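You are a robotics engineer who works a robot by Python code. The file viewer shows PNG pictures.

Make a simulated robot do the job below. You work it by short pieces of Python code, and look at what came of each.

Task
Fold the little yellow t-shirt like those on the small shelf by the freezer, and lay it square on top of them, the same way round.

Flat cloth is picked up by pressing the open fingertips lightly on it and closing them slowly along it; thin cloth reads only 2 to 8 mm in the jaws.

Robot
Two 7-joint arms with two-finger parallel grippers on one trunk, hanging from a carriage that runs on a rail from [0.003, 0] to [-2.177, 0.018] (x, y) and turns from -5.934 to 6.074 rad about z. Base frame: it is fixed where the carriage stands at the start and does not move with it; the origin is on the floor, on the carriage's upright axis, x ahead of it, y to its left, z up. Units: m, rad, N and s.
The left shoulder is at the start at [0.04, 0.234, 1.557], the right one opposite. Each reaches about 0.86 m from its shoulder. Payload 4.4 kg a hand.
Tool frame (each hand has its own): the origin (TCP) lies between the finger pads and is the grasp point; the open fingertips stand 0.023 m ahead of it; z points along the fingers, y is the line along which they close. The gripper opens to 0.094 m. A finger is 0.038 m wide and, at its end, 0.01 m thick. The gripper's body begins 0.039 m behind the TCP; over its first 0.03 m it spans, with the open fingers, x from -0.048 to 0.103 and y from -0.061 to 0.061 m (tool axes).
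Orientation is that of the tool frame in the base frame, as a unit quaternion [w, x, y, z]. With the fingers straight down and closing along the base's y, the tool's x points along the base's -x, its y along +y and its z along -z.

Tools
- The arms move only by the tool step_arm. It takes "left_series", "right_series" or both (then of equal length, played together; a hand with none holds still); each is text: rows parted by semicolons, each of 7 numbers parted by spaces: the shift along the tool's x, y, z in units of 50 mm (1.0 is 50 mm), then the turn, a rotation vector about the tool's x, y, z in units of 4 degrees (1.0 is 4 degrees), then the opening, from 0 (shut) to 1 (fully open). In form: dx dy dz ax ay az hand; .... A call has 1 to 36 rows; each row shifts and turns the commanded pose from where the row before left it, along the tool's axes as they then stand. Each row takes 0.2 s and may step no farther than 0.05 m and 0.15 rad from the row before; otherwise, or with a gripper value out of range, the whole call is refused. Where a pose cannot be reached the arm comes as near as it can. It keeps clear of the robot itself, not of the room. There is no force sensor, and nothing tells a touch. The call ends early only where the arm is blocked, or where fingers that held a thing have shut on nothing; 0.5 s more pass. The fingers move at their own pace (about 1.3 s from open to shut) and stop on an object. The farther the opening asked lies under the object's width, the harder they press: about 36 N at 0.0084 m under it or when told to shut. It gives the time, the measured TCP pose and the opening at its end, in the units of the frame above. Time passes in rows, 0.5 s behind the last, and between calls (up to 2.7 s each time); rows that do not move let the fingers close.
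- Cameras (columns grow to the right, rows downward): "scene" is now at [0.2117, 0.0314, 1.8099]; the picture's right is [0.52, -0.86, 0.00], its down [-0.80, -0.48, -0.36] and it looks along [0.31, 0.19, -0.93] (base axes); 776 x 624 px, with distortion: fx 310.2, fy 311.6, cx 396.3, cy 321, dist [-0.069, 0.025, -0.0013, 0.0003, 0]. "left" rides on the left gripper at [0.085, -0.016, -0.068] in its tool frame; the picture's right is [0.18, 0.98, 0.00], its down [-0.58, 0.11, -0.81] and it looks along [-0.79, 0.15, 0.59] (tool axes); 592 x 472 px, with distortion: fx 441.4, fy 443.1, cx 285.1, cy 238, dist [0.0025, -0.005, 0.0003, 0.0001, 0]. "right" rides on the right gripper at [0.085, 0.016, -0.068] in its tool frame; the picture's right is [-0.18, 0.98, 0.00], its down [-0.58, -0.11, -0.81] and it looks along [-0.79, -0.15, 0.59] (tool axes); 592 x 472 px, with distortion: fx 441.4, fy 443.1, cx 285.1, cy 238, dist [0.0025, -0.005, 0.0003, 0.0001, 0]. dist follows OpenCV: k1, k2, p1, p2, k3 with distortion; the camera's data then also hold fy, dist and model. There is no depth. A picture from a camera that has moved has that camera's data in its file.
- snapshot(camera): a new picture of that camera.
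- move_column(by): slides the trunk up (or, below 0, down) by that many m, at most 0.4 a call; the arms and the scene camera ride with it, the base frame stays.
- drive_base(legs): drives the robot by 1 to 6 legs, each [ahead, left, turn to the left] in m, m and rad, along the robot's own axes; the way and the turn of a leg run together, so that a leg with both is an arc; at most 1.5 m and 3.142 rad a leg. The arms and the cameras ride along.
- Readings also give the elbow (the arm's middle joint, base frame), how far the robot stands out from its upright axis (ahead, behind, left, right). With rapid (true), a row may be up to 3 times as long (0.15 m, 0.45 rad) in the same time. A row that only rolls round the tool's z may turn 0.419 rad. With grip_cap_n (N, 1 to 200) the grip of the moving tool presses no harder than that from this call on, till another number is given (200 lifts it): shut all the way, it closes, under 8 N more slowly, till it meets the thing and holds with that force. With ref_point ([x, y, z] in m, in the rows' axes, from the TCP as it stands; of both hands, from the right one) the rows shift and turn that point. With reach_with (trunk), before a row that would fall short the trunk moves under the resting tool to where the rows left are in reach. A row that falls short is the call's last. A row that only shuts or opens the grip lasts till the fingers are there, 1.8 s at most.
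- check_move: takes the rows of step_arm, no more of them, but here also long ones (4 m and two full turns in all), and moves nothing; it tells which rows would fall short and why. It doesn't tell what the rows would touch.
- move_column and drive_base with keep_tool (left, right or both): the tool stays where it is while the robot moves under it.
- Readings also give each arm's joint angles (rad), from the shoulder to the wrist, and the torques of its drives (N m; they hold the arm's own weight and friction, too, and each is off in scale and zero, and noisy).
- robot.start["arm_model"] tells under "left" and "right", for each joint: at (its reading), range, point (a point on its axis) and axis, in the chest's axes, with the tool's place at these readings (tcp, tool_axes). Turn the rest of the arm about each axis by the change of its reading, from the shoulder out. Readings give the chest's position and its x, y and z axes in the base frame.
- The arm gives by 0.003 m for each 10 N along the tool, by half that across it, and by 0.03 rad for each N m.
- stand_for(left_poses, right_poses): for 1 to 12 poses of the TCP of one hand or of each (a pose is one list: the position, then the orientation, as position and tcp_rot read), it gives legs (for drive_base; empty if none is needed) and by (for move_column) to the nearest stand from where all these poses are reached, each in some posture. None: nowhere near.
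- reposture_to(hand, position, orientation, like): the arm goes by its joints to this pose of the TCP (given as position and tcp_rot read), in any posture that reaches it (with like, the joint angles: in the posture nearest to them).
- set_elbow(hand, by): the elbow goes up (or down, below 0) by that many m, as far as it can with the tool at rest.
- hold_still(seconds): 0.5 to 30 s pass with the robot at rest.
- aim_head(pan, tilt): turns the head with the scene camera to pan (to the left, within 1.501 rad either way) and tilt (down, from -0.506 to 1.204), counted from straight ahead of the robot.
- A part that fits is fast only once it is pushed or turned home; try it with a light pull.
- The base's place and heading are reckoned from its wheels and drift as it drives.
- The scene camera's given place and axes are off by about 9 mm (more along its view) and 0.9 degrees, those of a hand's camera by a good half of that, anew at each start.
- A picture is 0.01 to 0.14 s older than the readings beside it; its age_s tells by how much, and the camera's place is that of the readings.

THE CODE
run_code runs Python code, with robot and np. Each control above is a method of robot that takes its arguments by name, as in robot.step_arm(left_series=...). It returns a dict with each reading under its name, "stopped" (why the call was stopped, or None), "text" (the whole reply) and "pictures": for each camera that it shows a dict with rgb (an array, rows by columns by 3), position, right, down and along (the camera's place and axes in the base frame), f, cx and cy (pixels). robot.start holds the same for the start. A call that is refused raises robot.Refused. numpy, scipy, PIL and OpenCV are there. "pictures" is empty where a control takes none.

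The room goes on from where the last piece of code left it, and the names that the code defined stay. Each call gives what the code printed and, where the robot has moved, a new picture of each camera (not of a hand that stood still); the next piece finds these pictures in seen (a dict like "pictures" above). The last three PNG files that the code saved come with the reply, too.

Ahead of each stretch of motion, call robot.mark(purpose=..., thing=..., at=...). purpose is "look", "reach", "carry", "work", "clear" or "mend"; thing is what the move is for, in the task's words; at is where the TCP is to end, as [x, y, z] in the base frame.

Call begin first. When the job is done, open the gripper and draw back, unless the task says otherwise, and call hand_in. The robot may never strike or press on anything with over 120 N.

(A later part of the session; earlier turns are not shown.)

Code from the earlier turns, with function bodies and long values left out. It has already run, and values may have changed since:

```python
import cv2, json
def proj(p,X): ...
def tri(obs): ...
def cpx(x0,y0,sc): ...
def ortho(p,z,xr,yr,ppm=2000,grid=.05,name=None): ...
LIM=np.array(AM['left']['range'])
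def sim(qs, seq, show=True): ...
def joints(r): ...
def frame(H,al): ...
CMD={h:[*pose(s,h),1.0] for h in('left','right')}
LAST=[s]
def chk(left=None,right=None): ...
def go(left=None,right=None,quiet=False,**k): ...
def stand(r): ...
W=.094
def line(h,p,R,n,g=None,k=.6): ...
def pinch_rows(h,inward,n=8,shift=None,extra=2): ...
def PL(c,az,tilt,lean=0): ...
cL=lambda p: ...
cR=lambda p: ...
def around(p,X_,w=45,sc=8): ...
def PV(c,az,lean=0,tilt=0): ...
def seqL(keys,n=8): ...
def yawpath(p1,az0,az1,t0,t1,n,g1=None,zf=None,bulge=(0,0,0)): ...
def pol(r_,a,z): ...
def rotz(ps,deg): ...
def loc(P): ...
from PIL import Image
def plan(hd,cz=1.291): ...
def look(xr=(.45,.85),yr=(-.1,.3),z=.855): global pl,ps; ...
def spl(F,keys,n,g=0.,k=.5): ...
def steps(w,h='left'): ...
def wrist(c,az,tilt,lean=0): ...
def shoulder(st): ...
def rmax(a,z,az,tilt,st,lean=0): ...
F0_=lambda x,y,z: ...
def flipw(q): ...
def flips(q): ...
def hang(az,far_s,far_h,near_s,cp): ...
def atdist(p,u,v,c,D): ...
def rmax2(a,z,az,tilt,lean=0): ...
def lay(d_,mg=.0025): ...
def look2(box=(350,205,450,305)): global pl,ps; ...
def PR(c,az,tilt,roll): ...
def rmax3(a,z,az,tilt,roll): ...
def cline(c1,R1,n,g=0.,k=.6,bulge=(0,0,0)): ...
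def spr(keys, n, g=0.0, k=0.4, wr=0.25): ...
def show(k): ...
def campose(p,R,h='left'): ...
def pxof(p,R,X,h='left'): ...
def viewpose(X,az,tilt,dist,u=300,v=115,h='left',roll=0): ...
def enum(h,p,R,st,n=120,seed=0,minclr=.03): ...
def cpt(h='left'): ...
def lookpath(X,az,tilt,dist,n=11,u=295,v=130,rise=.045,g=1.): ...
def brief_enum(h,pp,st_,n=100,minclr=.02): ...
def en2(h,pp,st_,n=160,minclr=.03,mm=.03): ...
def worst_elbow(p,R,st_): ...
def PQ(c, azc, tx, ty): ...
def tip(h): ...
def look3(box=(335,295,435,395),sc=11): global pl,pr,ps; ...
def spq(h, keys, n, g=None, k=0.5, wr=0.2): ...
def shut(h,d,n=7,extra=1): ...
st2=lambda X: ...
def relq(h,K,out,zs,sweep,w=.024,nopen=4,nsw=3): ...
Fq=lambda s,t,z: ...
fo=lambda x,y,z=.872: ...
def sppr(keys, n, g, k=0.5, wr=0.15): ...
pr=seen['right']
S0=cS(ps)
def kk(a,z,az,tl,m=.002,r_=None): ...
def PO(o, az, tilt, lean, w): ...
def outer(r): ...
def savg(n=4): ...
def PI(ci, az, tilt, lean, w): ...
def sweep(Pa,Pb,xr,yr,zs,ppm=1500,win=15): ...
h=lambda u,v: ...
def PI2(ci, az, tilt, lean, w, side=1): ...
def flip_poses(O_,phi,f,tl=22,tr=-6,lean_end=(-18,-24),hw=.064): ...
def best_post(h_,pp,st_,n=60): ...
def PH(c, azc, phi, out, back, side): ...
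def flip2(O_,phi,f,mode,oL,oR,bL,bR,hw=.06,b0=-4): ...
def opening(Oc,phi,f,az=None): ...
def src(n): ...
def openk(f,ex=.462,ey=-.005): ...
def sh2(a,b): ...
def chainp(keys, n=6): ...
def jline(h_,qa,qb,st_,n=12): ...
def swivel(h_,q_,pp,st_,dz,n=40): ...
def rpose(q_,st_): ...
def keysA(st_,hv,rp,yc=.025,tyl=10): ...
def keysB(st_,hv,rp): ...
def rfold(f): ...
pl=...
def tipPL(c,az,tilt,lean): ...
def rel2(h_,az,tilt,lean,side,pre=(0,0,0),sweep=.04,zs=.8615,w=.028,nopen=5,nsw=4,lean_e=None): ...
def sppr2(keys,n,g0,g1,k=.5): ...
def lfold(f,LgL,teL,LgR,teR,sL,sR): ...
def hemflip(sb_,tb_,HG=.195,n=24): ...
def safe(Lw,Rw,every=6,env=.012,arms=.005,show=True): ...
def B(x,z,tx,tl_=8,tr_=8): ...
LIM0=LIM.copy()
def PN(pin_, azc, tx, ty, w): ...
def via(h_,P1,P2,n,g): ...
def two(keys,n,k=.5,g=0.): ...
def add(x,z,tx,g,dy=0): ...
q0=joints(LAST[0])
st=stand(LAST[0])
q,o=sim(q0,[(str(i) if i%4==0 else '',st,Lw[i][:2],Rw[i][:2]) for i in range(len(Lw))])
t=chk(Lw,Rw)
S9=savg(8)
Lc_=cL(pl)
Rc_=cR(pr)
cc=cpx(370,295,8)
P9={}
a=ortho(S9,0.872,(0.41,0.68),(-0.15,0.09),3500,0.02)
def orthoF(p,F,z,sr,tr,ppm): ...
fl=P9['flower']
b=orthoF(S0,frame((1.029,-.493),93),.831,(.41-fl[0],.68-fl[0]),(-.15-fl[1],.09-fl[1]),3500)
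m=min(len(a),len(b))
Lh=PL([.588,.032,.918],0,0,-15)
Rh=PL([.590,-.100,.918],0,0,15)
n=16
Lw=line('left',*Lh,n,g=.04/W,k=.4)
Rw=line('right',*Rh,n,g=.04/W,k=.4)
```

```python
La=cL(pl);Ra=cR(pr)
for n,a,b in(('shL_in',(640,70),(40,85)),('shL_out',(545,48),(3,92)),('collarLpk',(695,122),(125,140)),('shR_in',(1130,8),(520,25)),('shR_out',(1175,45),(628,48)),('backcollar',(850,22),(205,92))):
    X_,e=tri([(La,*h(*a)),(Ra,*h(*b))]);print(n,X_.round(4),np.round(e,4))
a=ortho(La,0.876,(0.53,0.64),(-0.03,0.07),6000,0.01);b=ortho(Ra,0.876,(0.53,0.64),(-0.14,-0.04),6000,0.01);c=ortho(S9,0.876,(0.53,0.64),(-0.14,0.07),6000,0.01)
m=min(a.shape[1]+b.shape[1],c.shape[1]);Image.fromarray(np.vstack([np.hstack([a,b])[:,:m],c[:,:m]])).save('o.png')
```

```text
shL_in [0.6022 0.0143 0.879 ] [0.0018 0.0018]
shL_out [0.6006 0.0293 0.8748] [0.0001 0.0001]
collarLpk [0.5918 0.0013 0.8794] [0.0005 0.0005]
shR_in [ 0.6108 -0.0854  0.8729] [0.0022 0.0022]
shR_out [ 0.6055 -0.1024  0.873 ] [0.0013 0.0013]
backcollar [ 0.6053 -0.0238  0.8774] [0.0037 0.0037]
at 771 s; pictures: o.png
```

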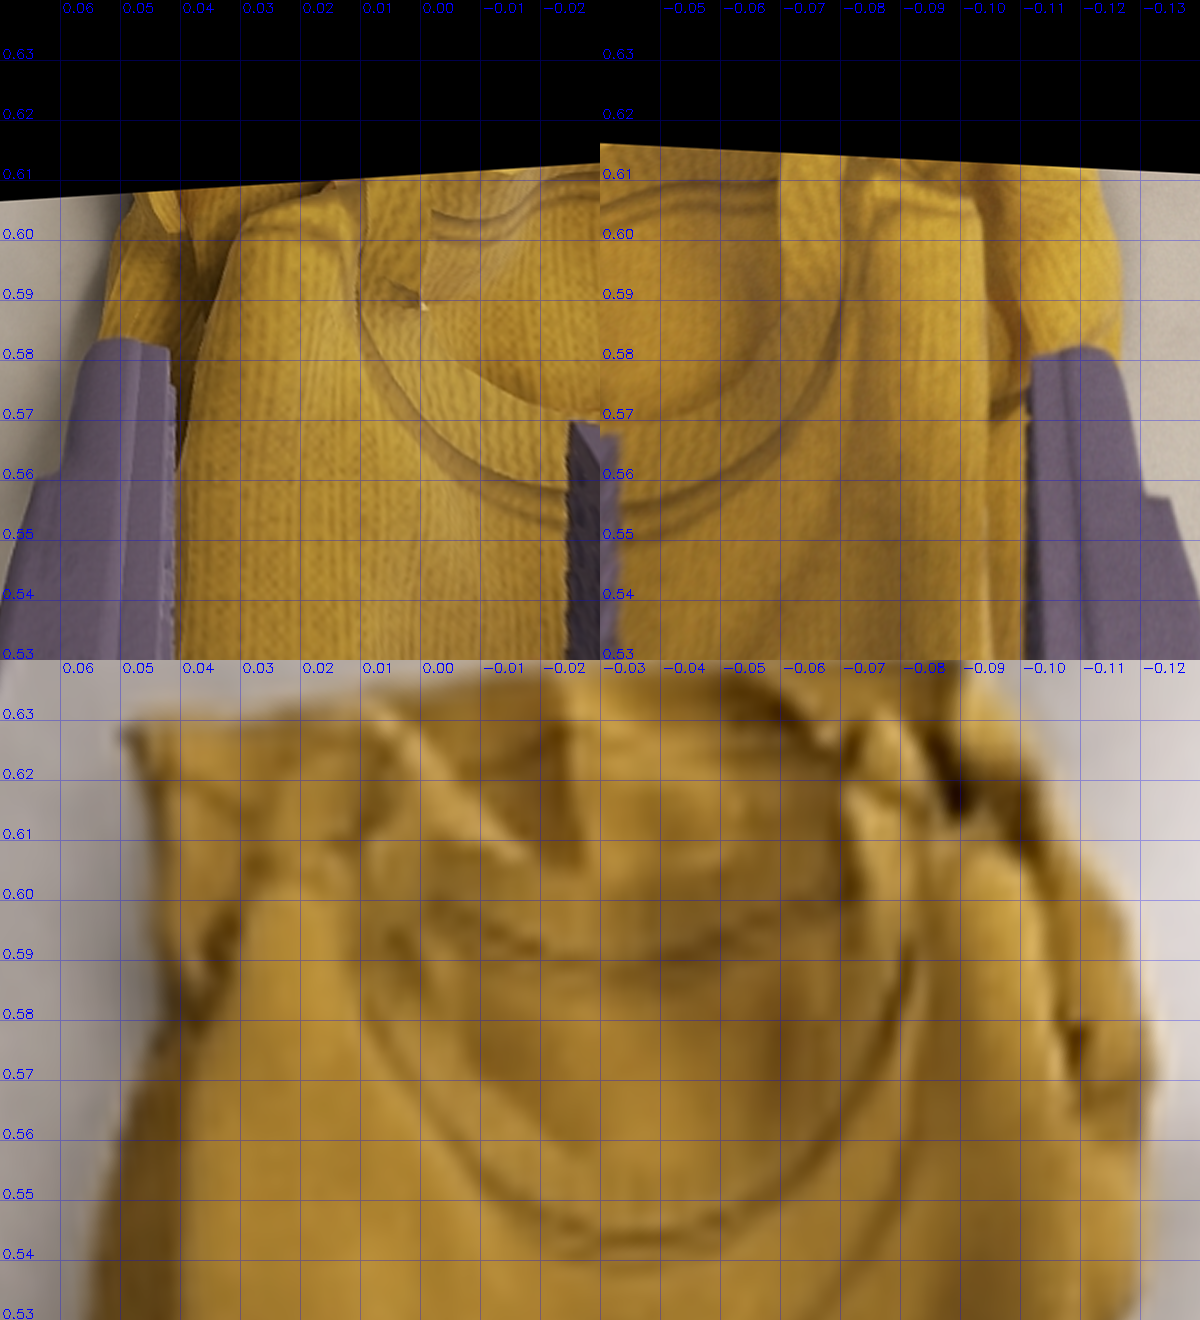

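```python
wq=.036
Lw=line('left',*PL([.584,.024,.8665],-4,0,-7),8,g=wq/W);Rw=line('right',*PL([.586,-.0915,.8660],2,0,7),8,g=wq/W)
if safe(Lw,Rw,every=4):
    r=go(Lw,Rw);look3((370,295,490,415),8)
```

```text
0       err 0.000 0.000 arms 0.040 L wall 0.066 R lid 0.109 elb [0.39 0.31 1.21] [ 0.37 -0.38  1.13] [ 1.4  0.2 -1.9  1.2  1.7 -1.  -2.3] [ 1.1  0.6 -1.4  1.4  1.4 -1.3 -2.3]
4       err 0.000 0.000 arms 0.016 L lid 0.083 R lid 0.082 elb [0.39 0.28 1.2 ] [ 0.37 -0.36  1.12] [ 1.4  0.1 -1.9  1.1  1.7 -1.  -2.3] [ 1.1  0.5 -1.4  1.4  1.3 -1.3 -2.3]
7       err 0.000 0.000 arms 0.002 L lid 0.068 R lid 0.067 elb [0.39 0.27 1.19] [ 0.37 -0.35  1.12] [ 1.4  0.1 -2.   1.1  1.7 -1.  -2.3] [ 1.1  0.5 -1.4  1.3  1.3 -1.3 -2.3]
worst [0.0002 0.0001] [0.0024 0.0661 0.0671]
NOT OK
at 771 s; pictures: none, as the robot has not moved
```

```python
Lw=line('left',*PL([.584,.0245,.8665],-3,0,-10),8,g=wq/W);Rw=line('right',*PL([.586,-.092,.8660],2,0,10),8,g=wq/W)
if safe(Lw,Rw,every=4):
    r=go(Lw,Rw);look3((370,295,490,415),8)
```

```text
0       err 0.000 0.000 arms 0.041 L wall 0.065 R lid 0.109 elb [0.39 0.31 1.21] [ 0.37 -0.38  1.13] [ 1.4  0.2 -1.9  1.2  1.7 -1.  -2.3] [ 1.1  0.6 -1.4  1.4  1.4 -1.3 -2.3]
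4       err 0.000 0.000 arms 0.023 L lid 0.081 R lid 0.081 elb [0.39 0.29 1.2 ] [ 0.37 -0.37  1.12] [ 1.4  0.2 -1.9  1.2  1.7 -1.  -2.3] [ 1.1  0.5 -1.4  1.4  1.3 -1.3 -2.3]
7       err 0.000 0.000 arms 0.012 L lid 0.065 R lid 0.065 elb [0.39 0.28 1.19] [ 0.37 -0.36  1.11] [ 1.4  0.1 -1.9  1.1  1.7 -1.  -2.3] [ 1.1  0.5 -1.4  1.3  1.3 -1.3 -2.3]
worst [0.0001 0.0001] [0.0125 0.0652 0.0647]
check: every row is in reach
OK
t 772.9 stopped None base [0.0009, 0.004, 0.061] chest [-0.0, 0.0, 1.2718]
left [0.5838 0.0281 0.8889] dev mm [-0.4 -0.4 -0.3] deg 0.47 w 0.0356 elb [0.39, 0.279, 1.188] 
   q [1.375, 0.136, -1.944, 1.108, 1.707, -0.993, -2.306] tau [33.01, -0.15, 9.87, -0.03, 0.11, 0.17, -0.08]
right [ 0.5864 -0.0962  0.8882] dev mm [ 0.3 -0.2 -0.5] deg 0.32 w 0.0358 elb [0.37, -0.36, 1.116] 
   q [1.091, 0.482, -1.424, 1.339, 1.29, -1.26, -2.281] tau [23.28, 3.54, 6.04, 2.85, -0.32, 0.0, 0.23]
at 774 s; pictures: scene, right, left, l.png, r.png, c.png
```

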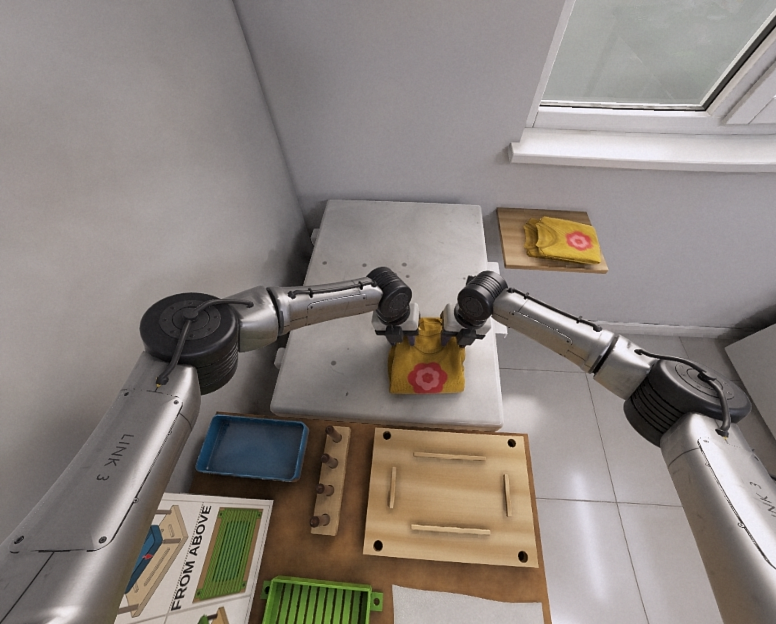

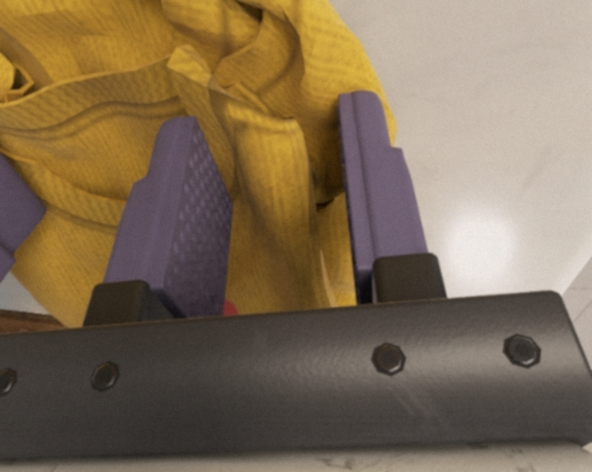

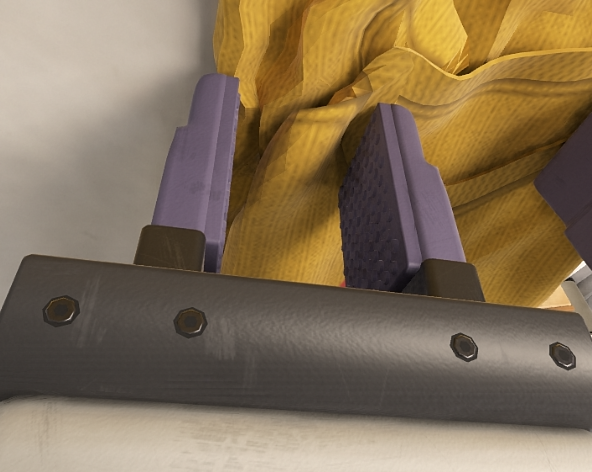

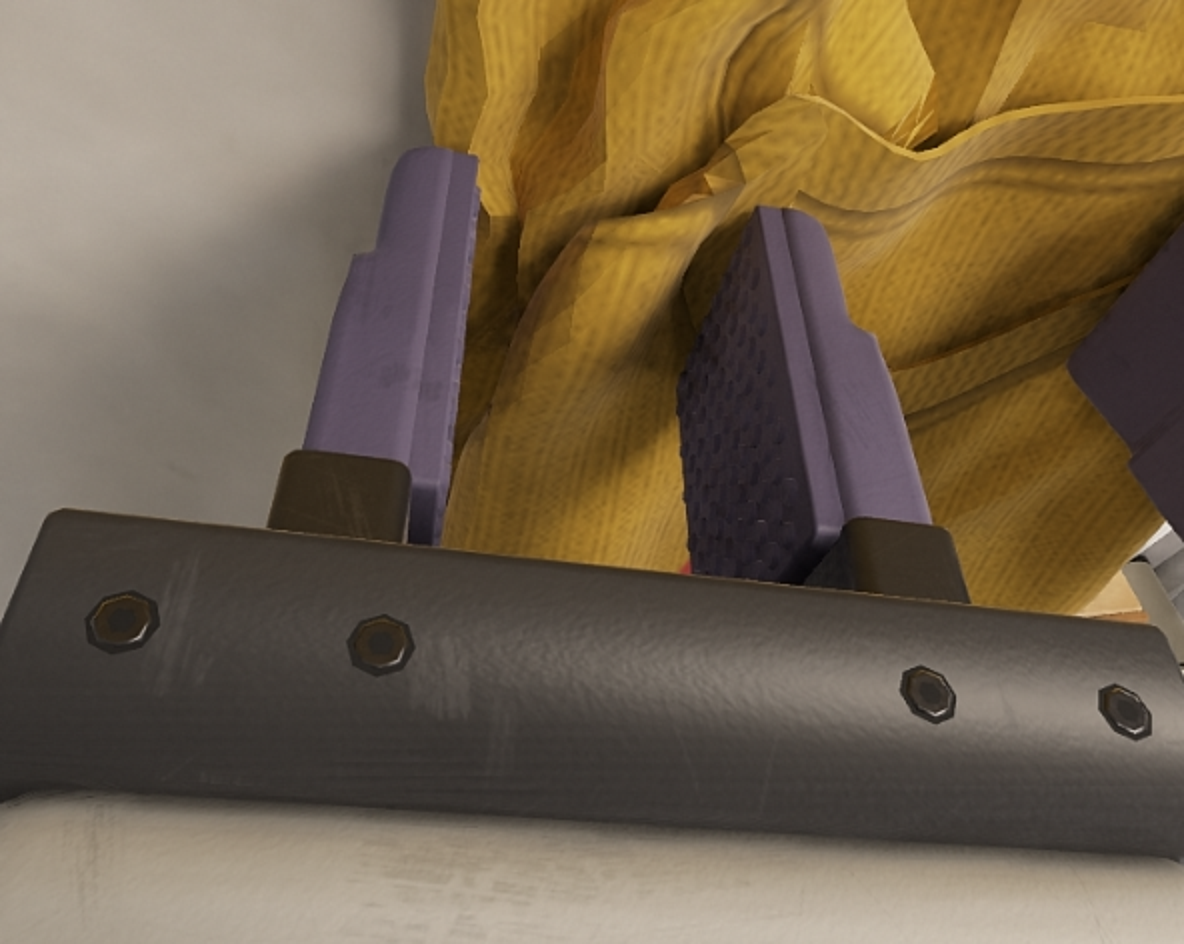

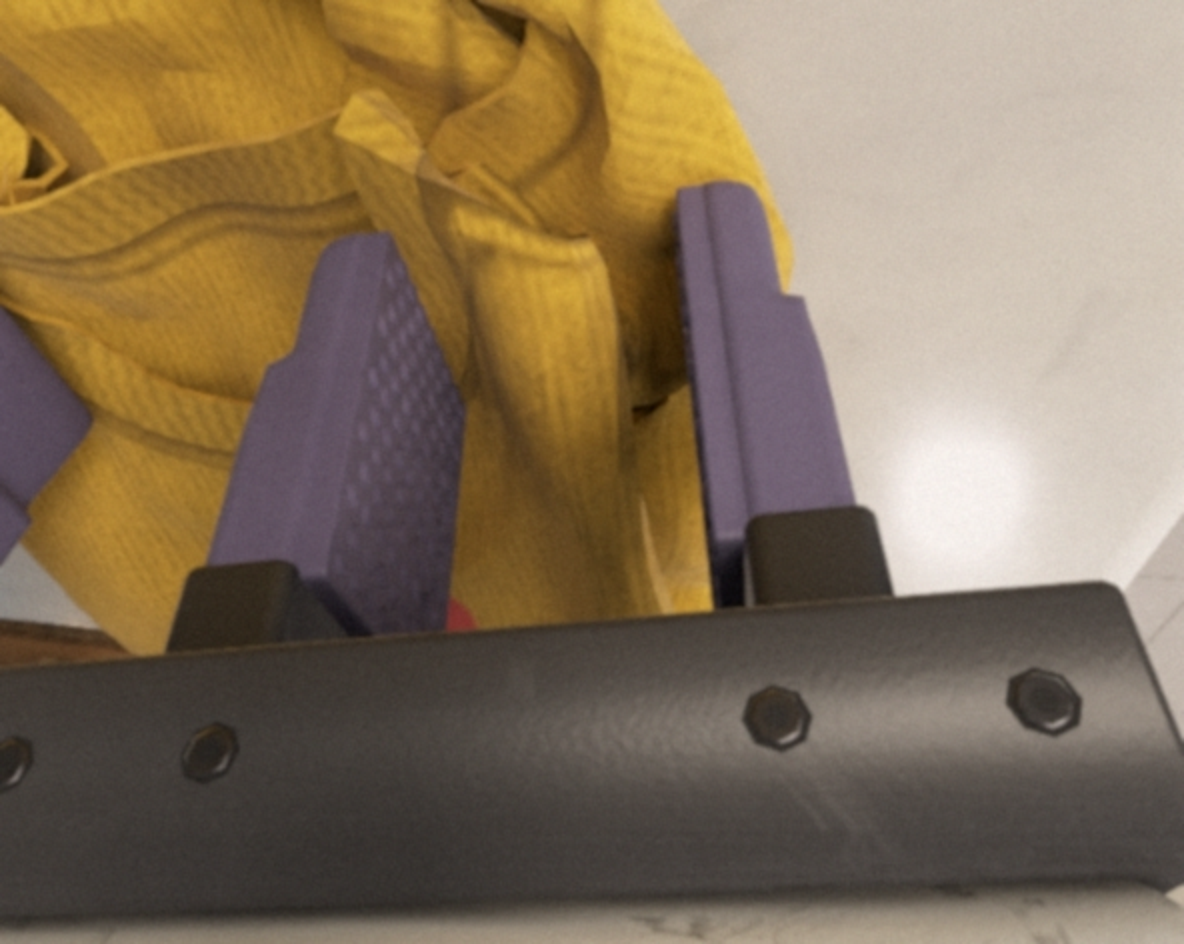

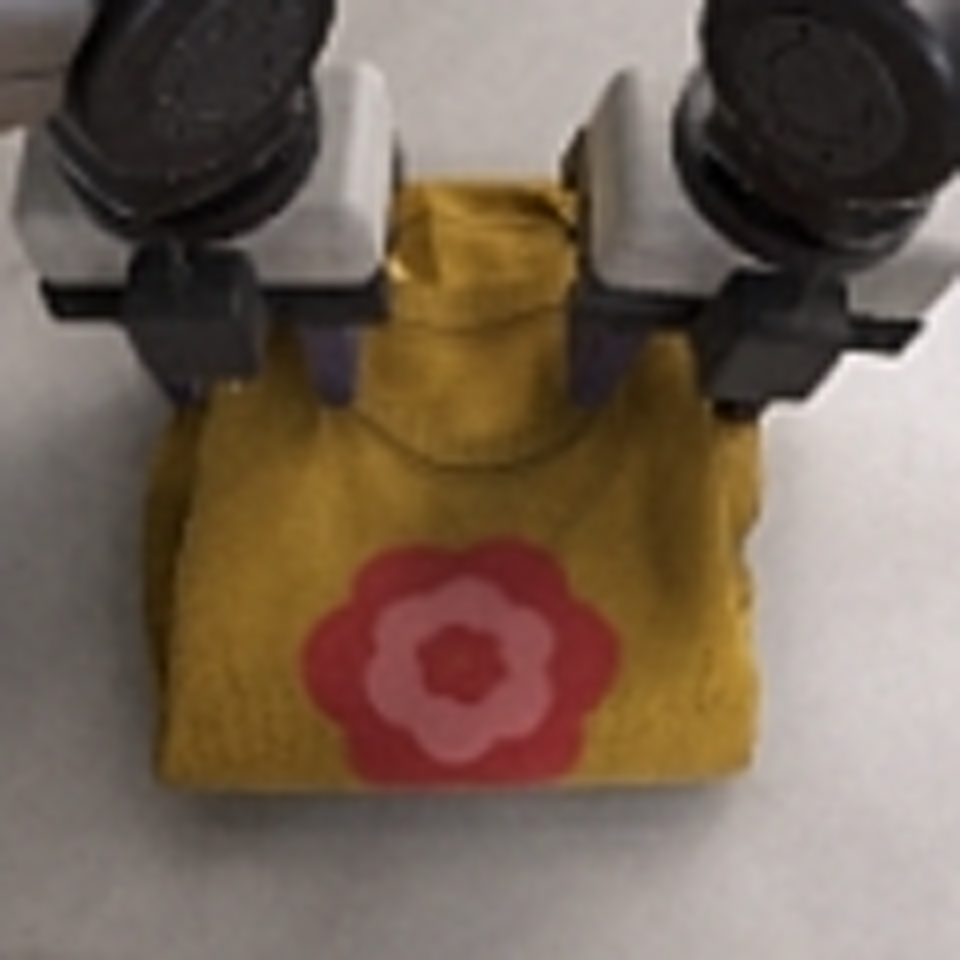

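```python
Lw=pinch_rows('left',[0,1,-.22],n=7,shift=.008);Rw=pinch_rows('right',[0,-1,-.15],n=7,shift=.008)
if safe(Lw,Rw,show=False):
    r=go(Lw,Rw);look3((370,295,490,415),8)
```

```text
worst [0. 0.] [0.0125 0.0634 0.0635]
check: every row is in reach
OK
t 776.9 stopped None base [0.0009, 0.004, 0.061] chest [0.0001, 0.0, 1.2718]
left [0.5835 0.0342 0.8871] dev mm [-0.7 -2.1 -0.3] deg 0.16 w 0.0045 elb [0.39, 0.284, 1.187] 
   q [1.374, 0.15, -1.946, 1.122, 1.695, -0.99, -2.304] tau [31.97, 1.4, 7.91, -1.97, -0.32, -0.51, -0.05]
right [ 0.587  -0.1021  0.8878] dev mm [0.9 1.8 0.3] deg 0.73 w 0.0076 elb [0.368, -0.364, 1.116] 
   q [1.087, 0.494, -1.419, 1.342, 1.293, -1.255, -2.29] tau [22.47, 6.21, 5.38, 1.5, -0.87, -0.61, 0.15]
at 778 s; pictures: scene, right, left, l.png, r.png, c.png
```

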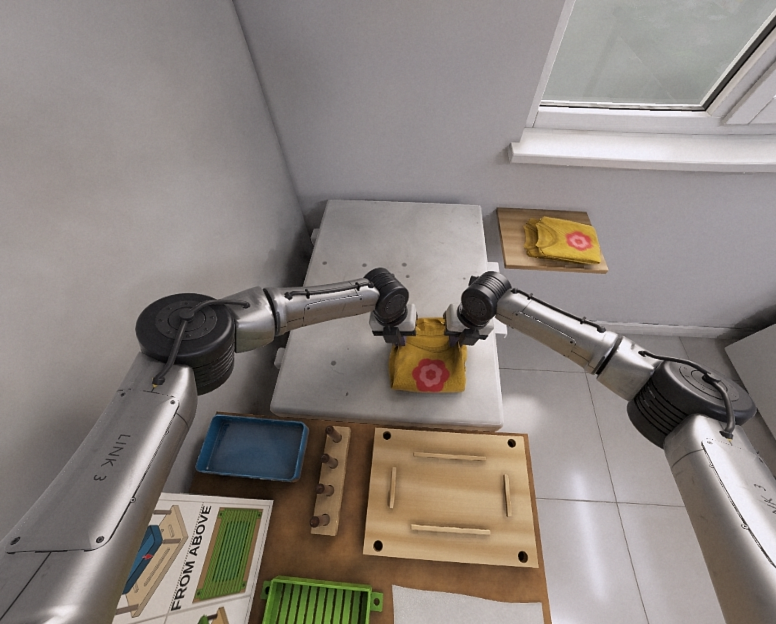

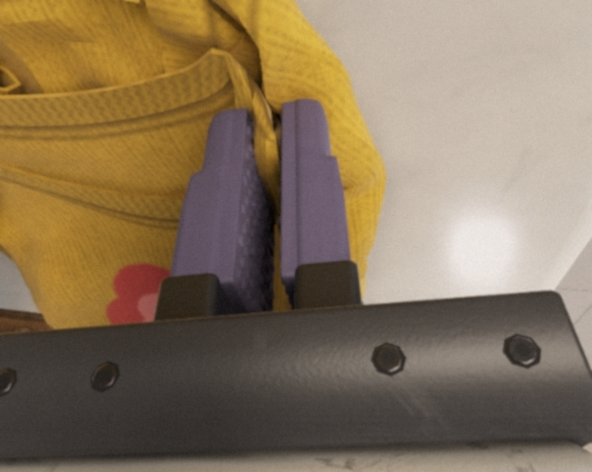

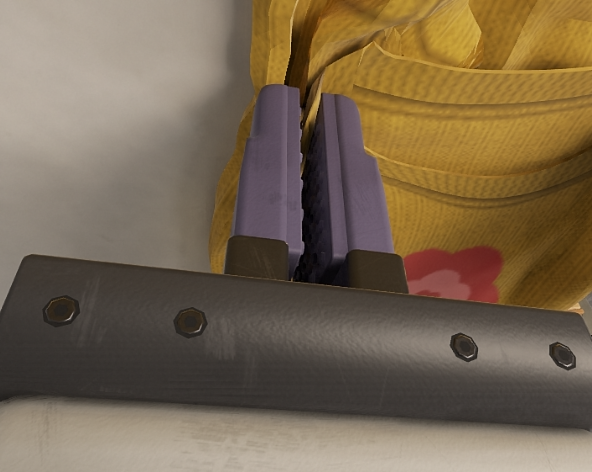

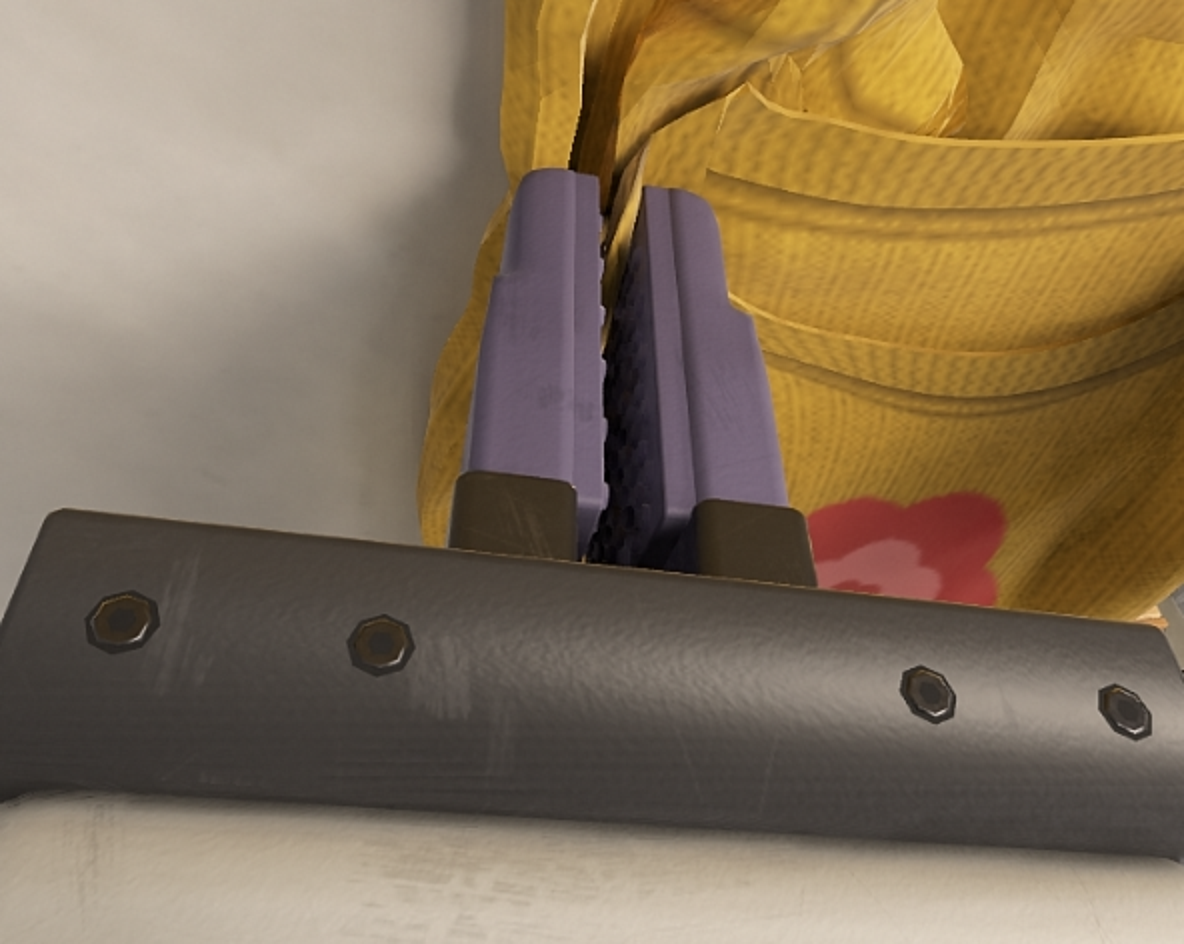

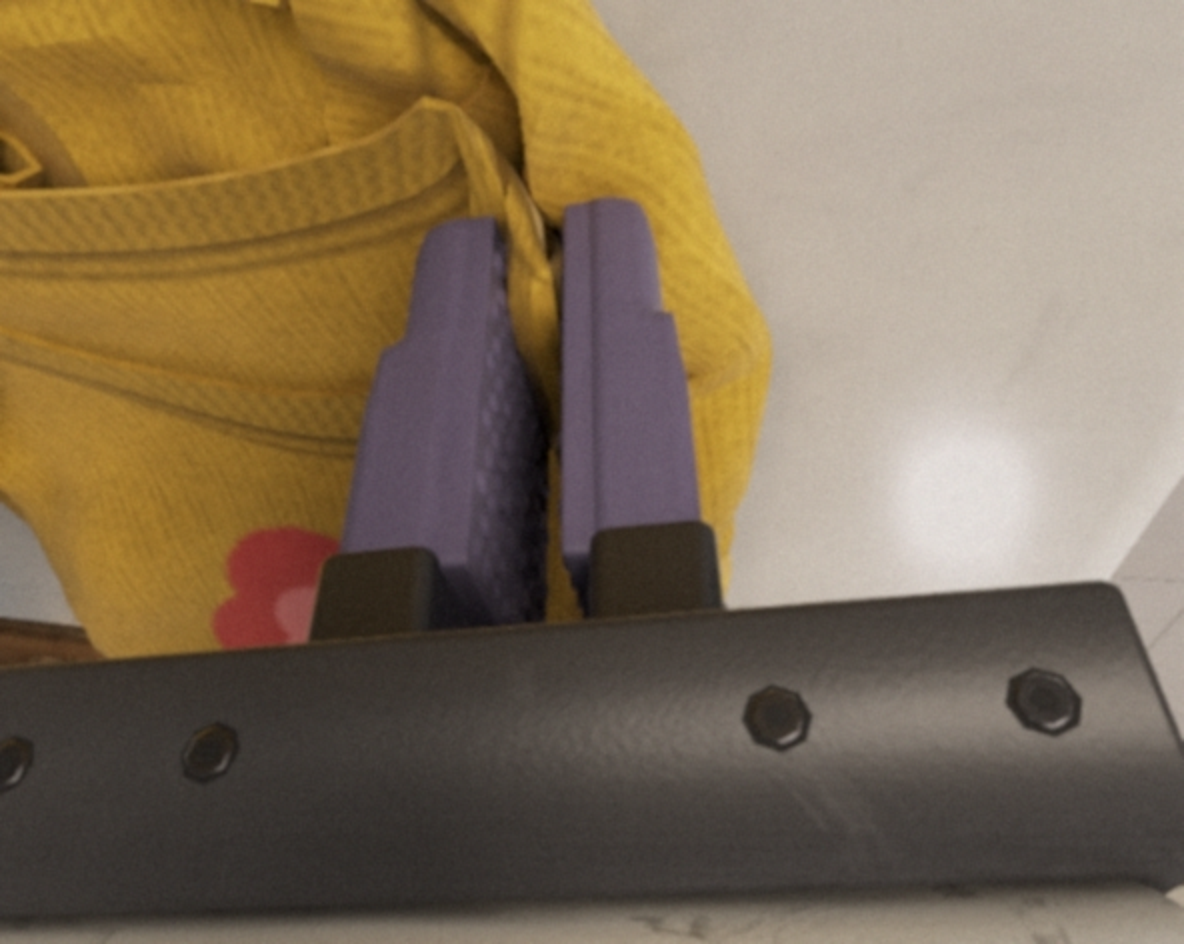

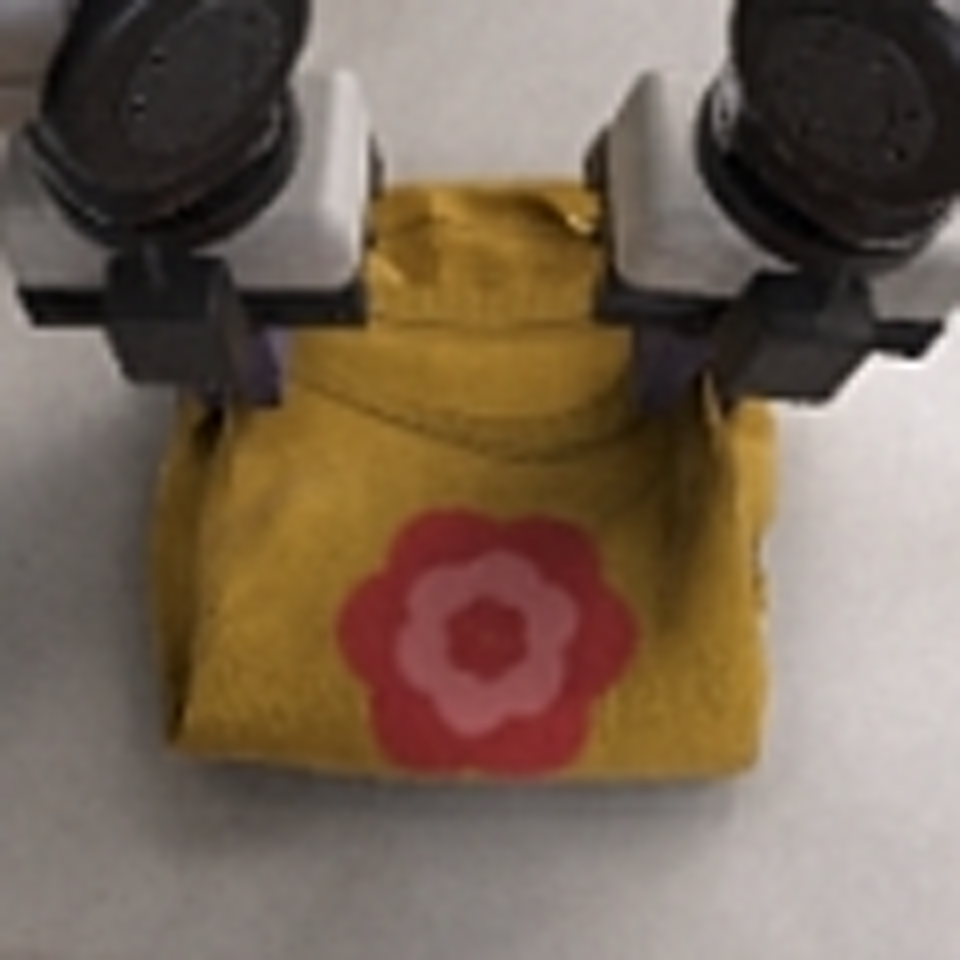

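```python
cL0=CMD['left'][0]+CMD['left'][1][:,2]*.023;cR0=CMD['right'][0]+CMD['right'][1][:,2]*.023;print(cL0,cR0)
kl=[(*cL0,-3,0,-10),(cL0[0],cL0[1]-.008,cL0[2]+.008,-2,0,-14),(cL0[0],cL0[1]-.009,.897,0,0,-18)]
kr=[(*cR0,2,0,10),(cR0[0],cR0[1]+.008,cR0[2]+.008,1,0,14),(cR0[0],cR0[1]+.009,.897,0,0,18)]
Lw=sppr(kl,7,0.,k=.3);Rw=sppr(kr,7,0.,k=.3)
if safe(Lw,Rw,every=3):
    robot.mark(purpose='mend',thing='top half of the folded yellow t-shirt (draw it over the hem)',at=[.625,.03,.895])
    r=go(Lw,Rw);look3((370,295,490,415),8)
```

```text
[0.584  0.0323 0.8648] [ 0.586  -0.0999  0.8648]
0       err 0.000 0.000 arms 0.026 L lid 0.065 R lid 0.065 elb [0.39 0.29 1.19] [ 0.37 -0.37  1.12] [ 1.4  0.2 -1.9  1.1  1.7 -1.  -2.3] [ 1.1  0.5 -1.4  1.4  1.3 -1.2 -2.3]
3       err 0.000 0.000 arms 0.030 L lid 0.074 R lid 0.074 elb [0.39 0.3  1.19] [ 0.36 -0.38  1.12] [ 1.4  0.2 -1.9  1.2  1.7 -0.9 -2.3] [ 1.1  0.5 -1.4  1.4  1.3 -1.2 -2.3]
6       err 0.000 0.000 arms 0.035 L wall 0.065 R lid 0.088 elb [0.39 0.31 1.2 ] [ 0.36 -0.38  1.12] [ 1.4  0.2 -1.9  1.2  1.7 -0.9 -2.3] [ 1.1  0.5 -1.3  1.4  1.4 -1.2 -2.3]
worst [0.0001 0.0001] [0.0239 0.0647 0.0647]
check: every row is in reach
OK
t 779.8 stopped None base [0.0009, 0.004, 0.061] chest [-0.0001, 0.0, 1.2709]
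left [0.5838 0.0297 0.9185] dev mm [-0.2 -0.7 -0.4] deg 0.19 w 0.0042 elb [0.388, 0.31, 1.197] 
   q [1.396, 0.222, -1.885, 1.21, 1.754, -0.93, -2.286] tau [32.07, -0.47, 11.09, -0.18, 0.14, 0.18, -0.06]
right [ 0.586  -0.0982  0.9184] dev mm [ 0.  -0.2 -0.5] deg 0.17 w 0.0045 elb [0.362, -0.382, 1.119] 
   q [1.08, 0.543, -1.346, 1.408, 1.372, -1.227, -2.292] tau [22.92, 3.63, 6.65, 2.18, -0.29, 0.17, 0.19]
at 780 s; pictures: scene, right, left, l.png, r.png, c.png
```

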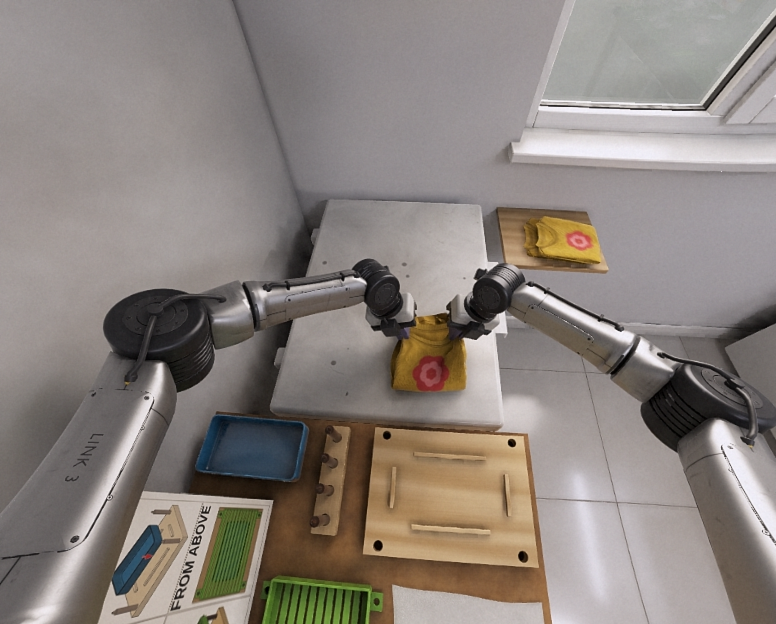

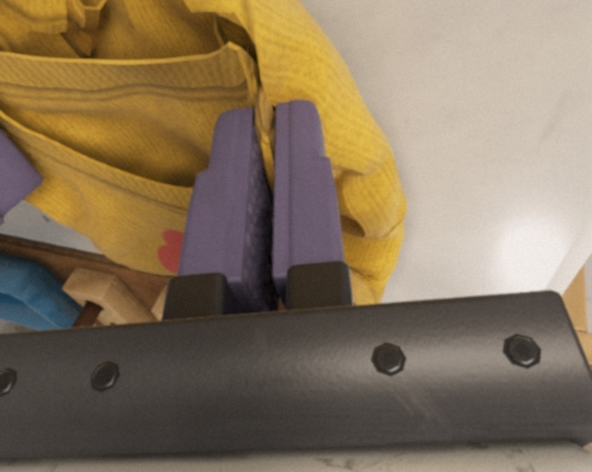

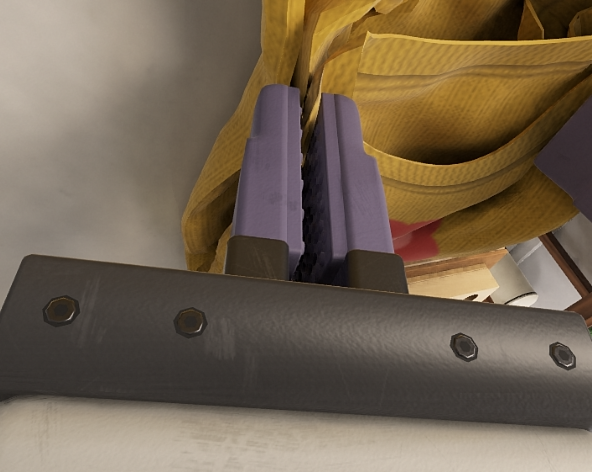

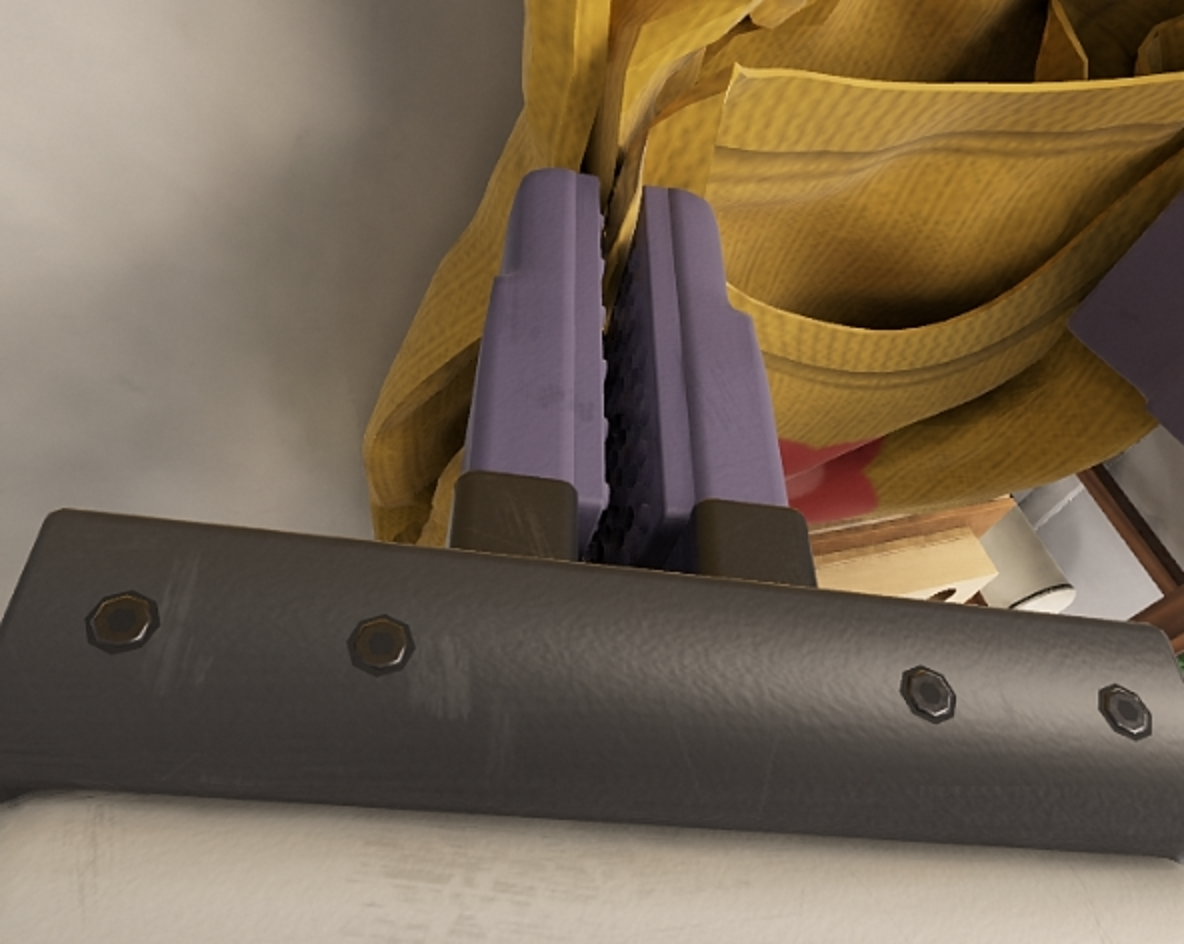

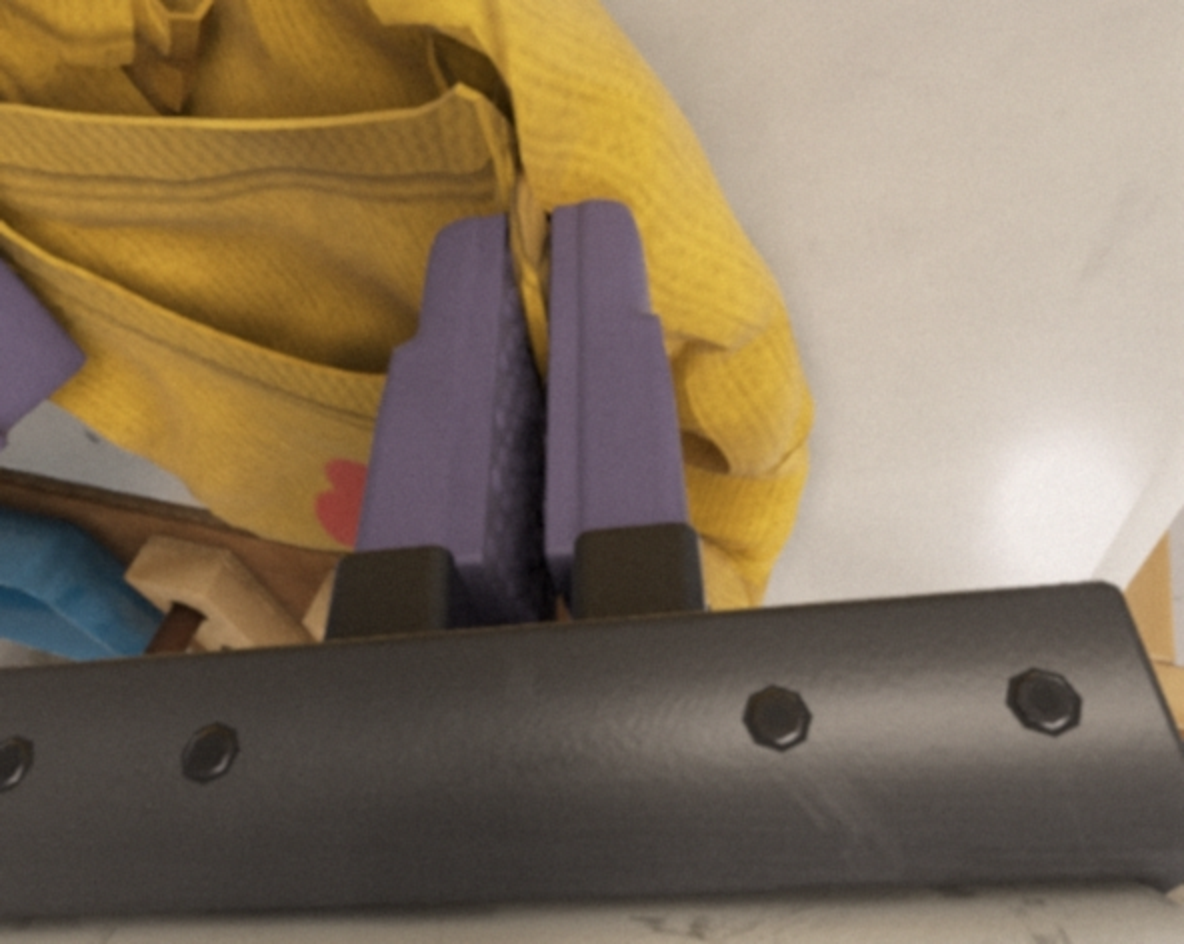

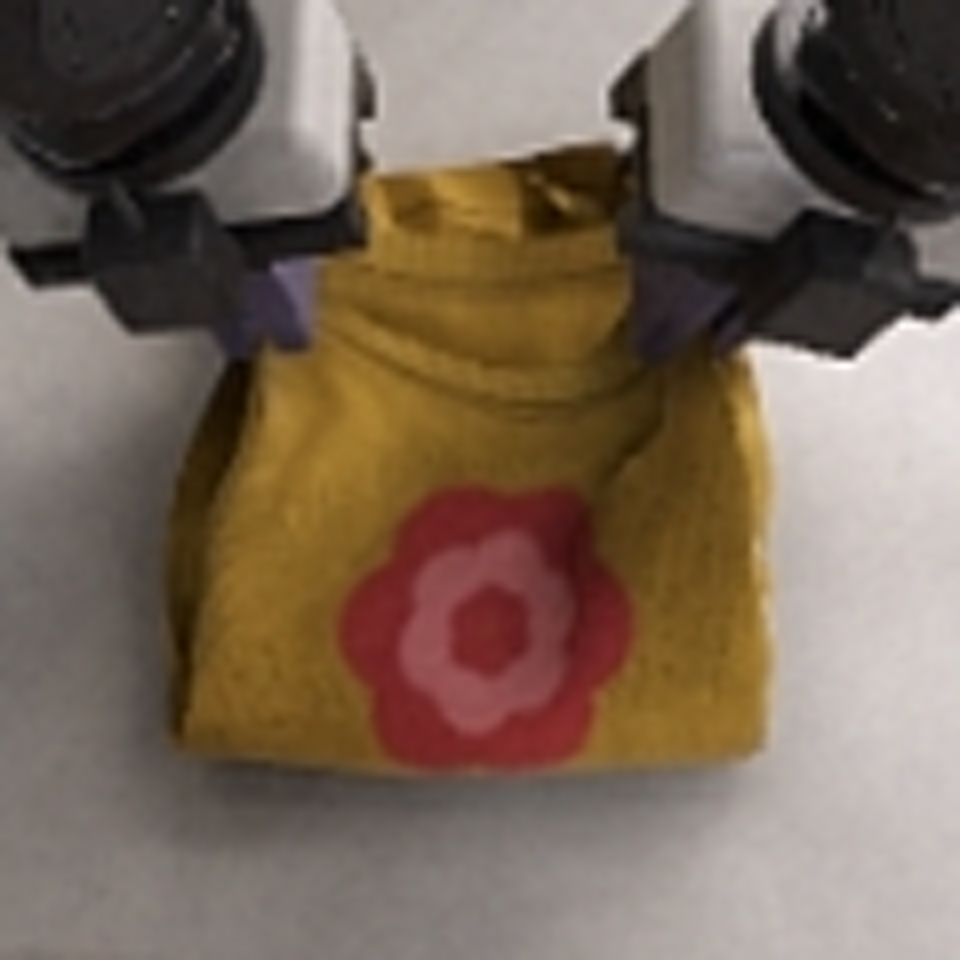

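```python
cL1=np.array(kl[-1][:3]);cR1=np.array(kr[-1][:3])
Lw=sppr([kl[-1],(cL1[0],cL1[1]-.001,.872,0,0,-17)],5,0.);Rw=sppr([kr[-1],(cR1[0],cR1[1]+.002,.873,0,0,17)],5,0.)
for i in range(1,6):
    g=min(1,i/3)*.024/W;Lw.append((*Lw[4][:2],g));Rw.append((*Rw[4][:2],g))
if safe(Lw,Rw,show=False):
    r=go(Lw,Rw);look3((370,295,490,415),8)
```

```text
worst [0.0001 0.0001] [0.0289 0.0642 0.0651]
check: every row is in reach
OK
t 791.7 stopped None base [0.0009, 0.004, 0.061] chest [-0.0, 0.0, 1.2709]
left [0.5842 0.028  0.8935] dev mm [ 0.2 -1.  -0.5] deg 0.16 w 0.0244 elb [0.386, 0.299, 1.181] 
   q [1.354, 0.19, -1.892, 1.15, 1.731, -0.927, -2.306] tau [32.31, -0.35, 10.38, 0.34, 0.09, 0.23, -0.03]
right [ 0.5865 -0.095   0.8949] dev mm [ 0.5  0.6 -0.1] deg 0.25 w 0.0235 elb [0.361, -0.373, 1.108] 
   q [1.054, 0.517, -1.356, 1.361, 1.347, -1.201, -2.309] tau [23.4, 3.78, 6.34, 2.94, -0.31, 0.11, 0.22]
at 792 s; pictures: scene, right, left, l.png, r.png, c.png
```

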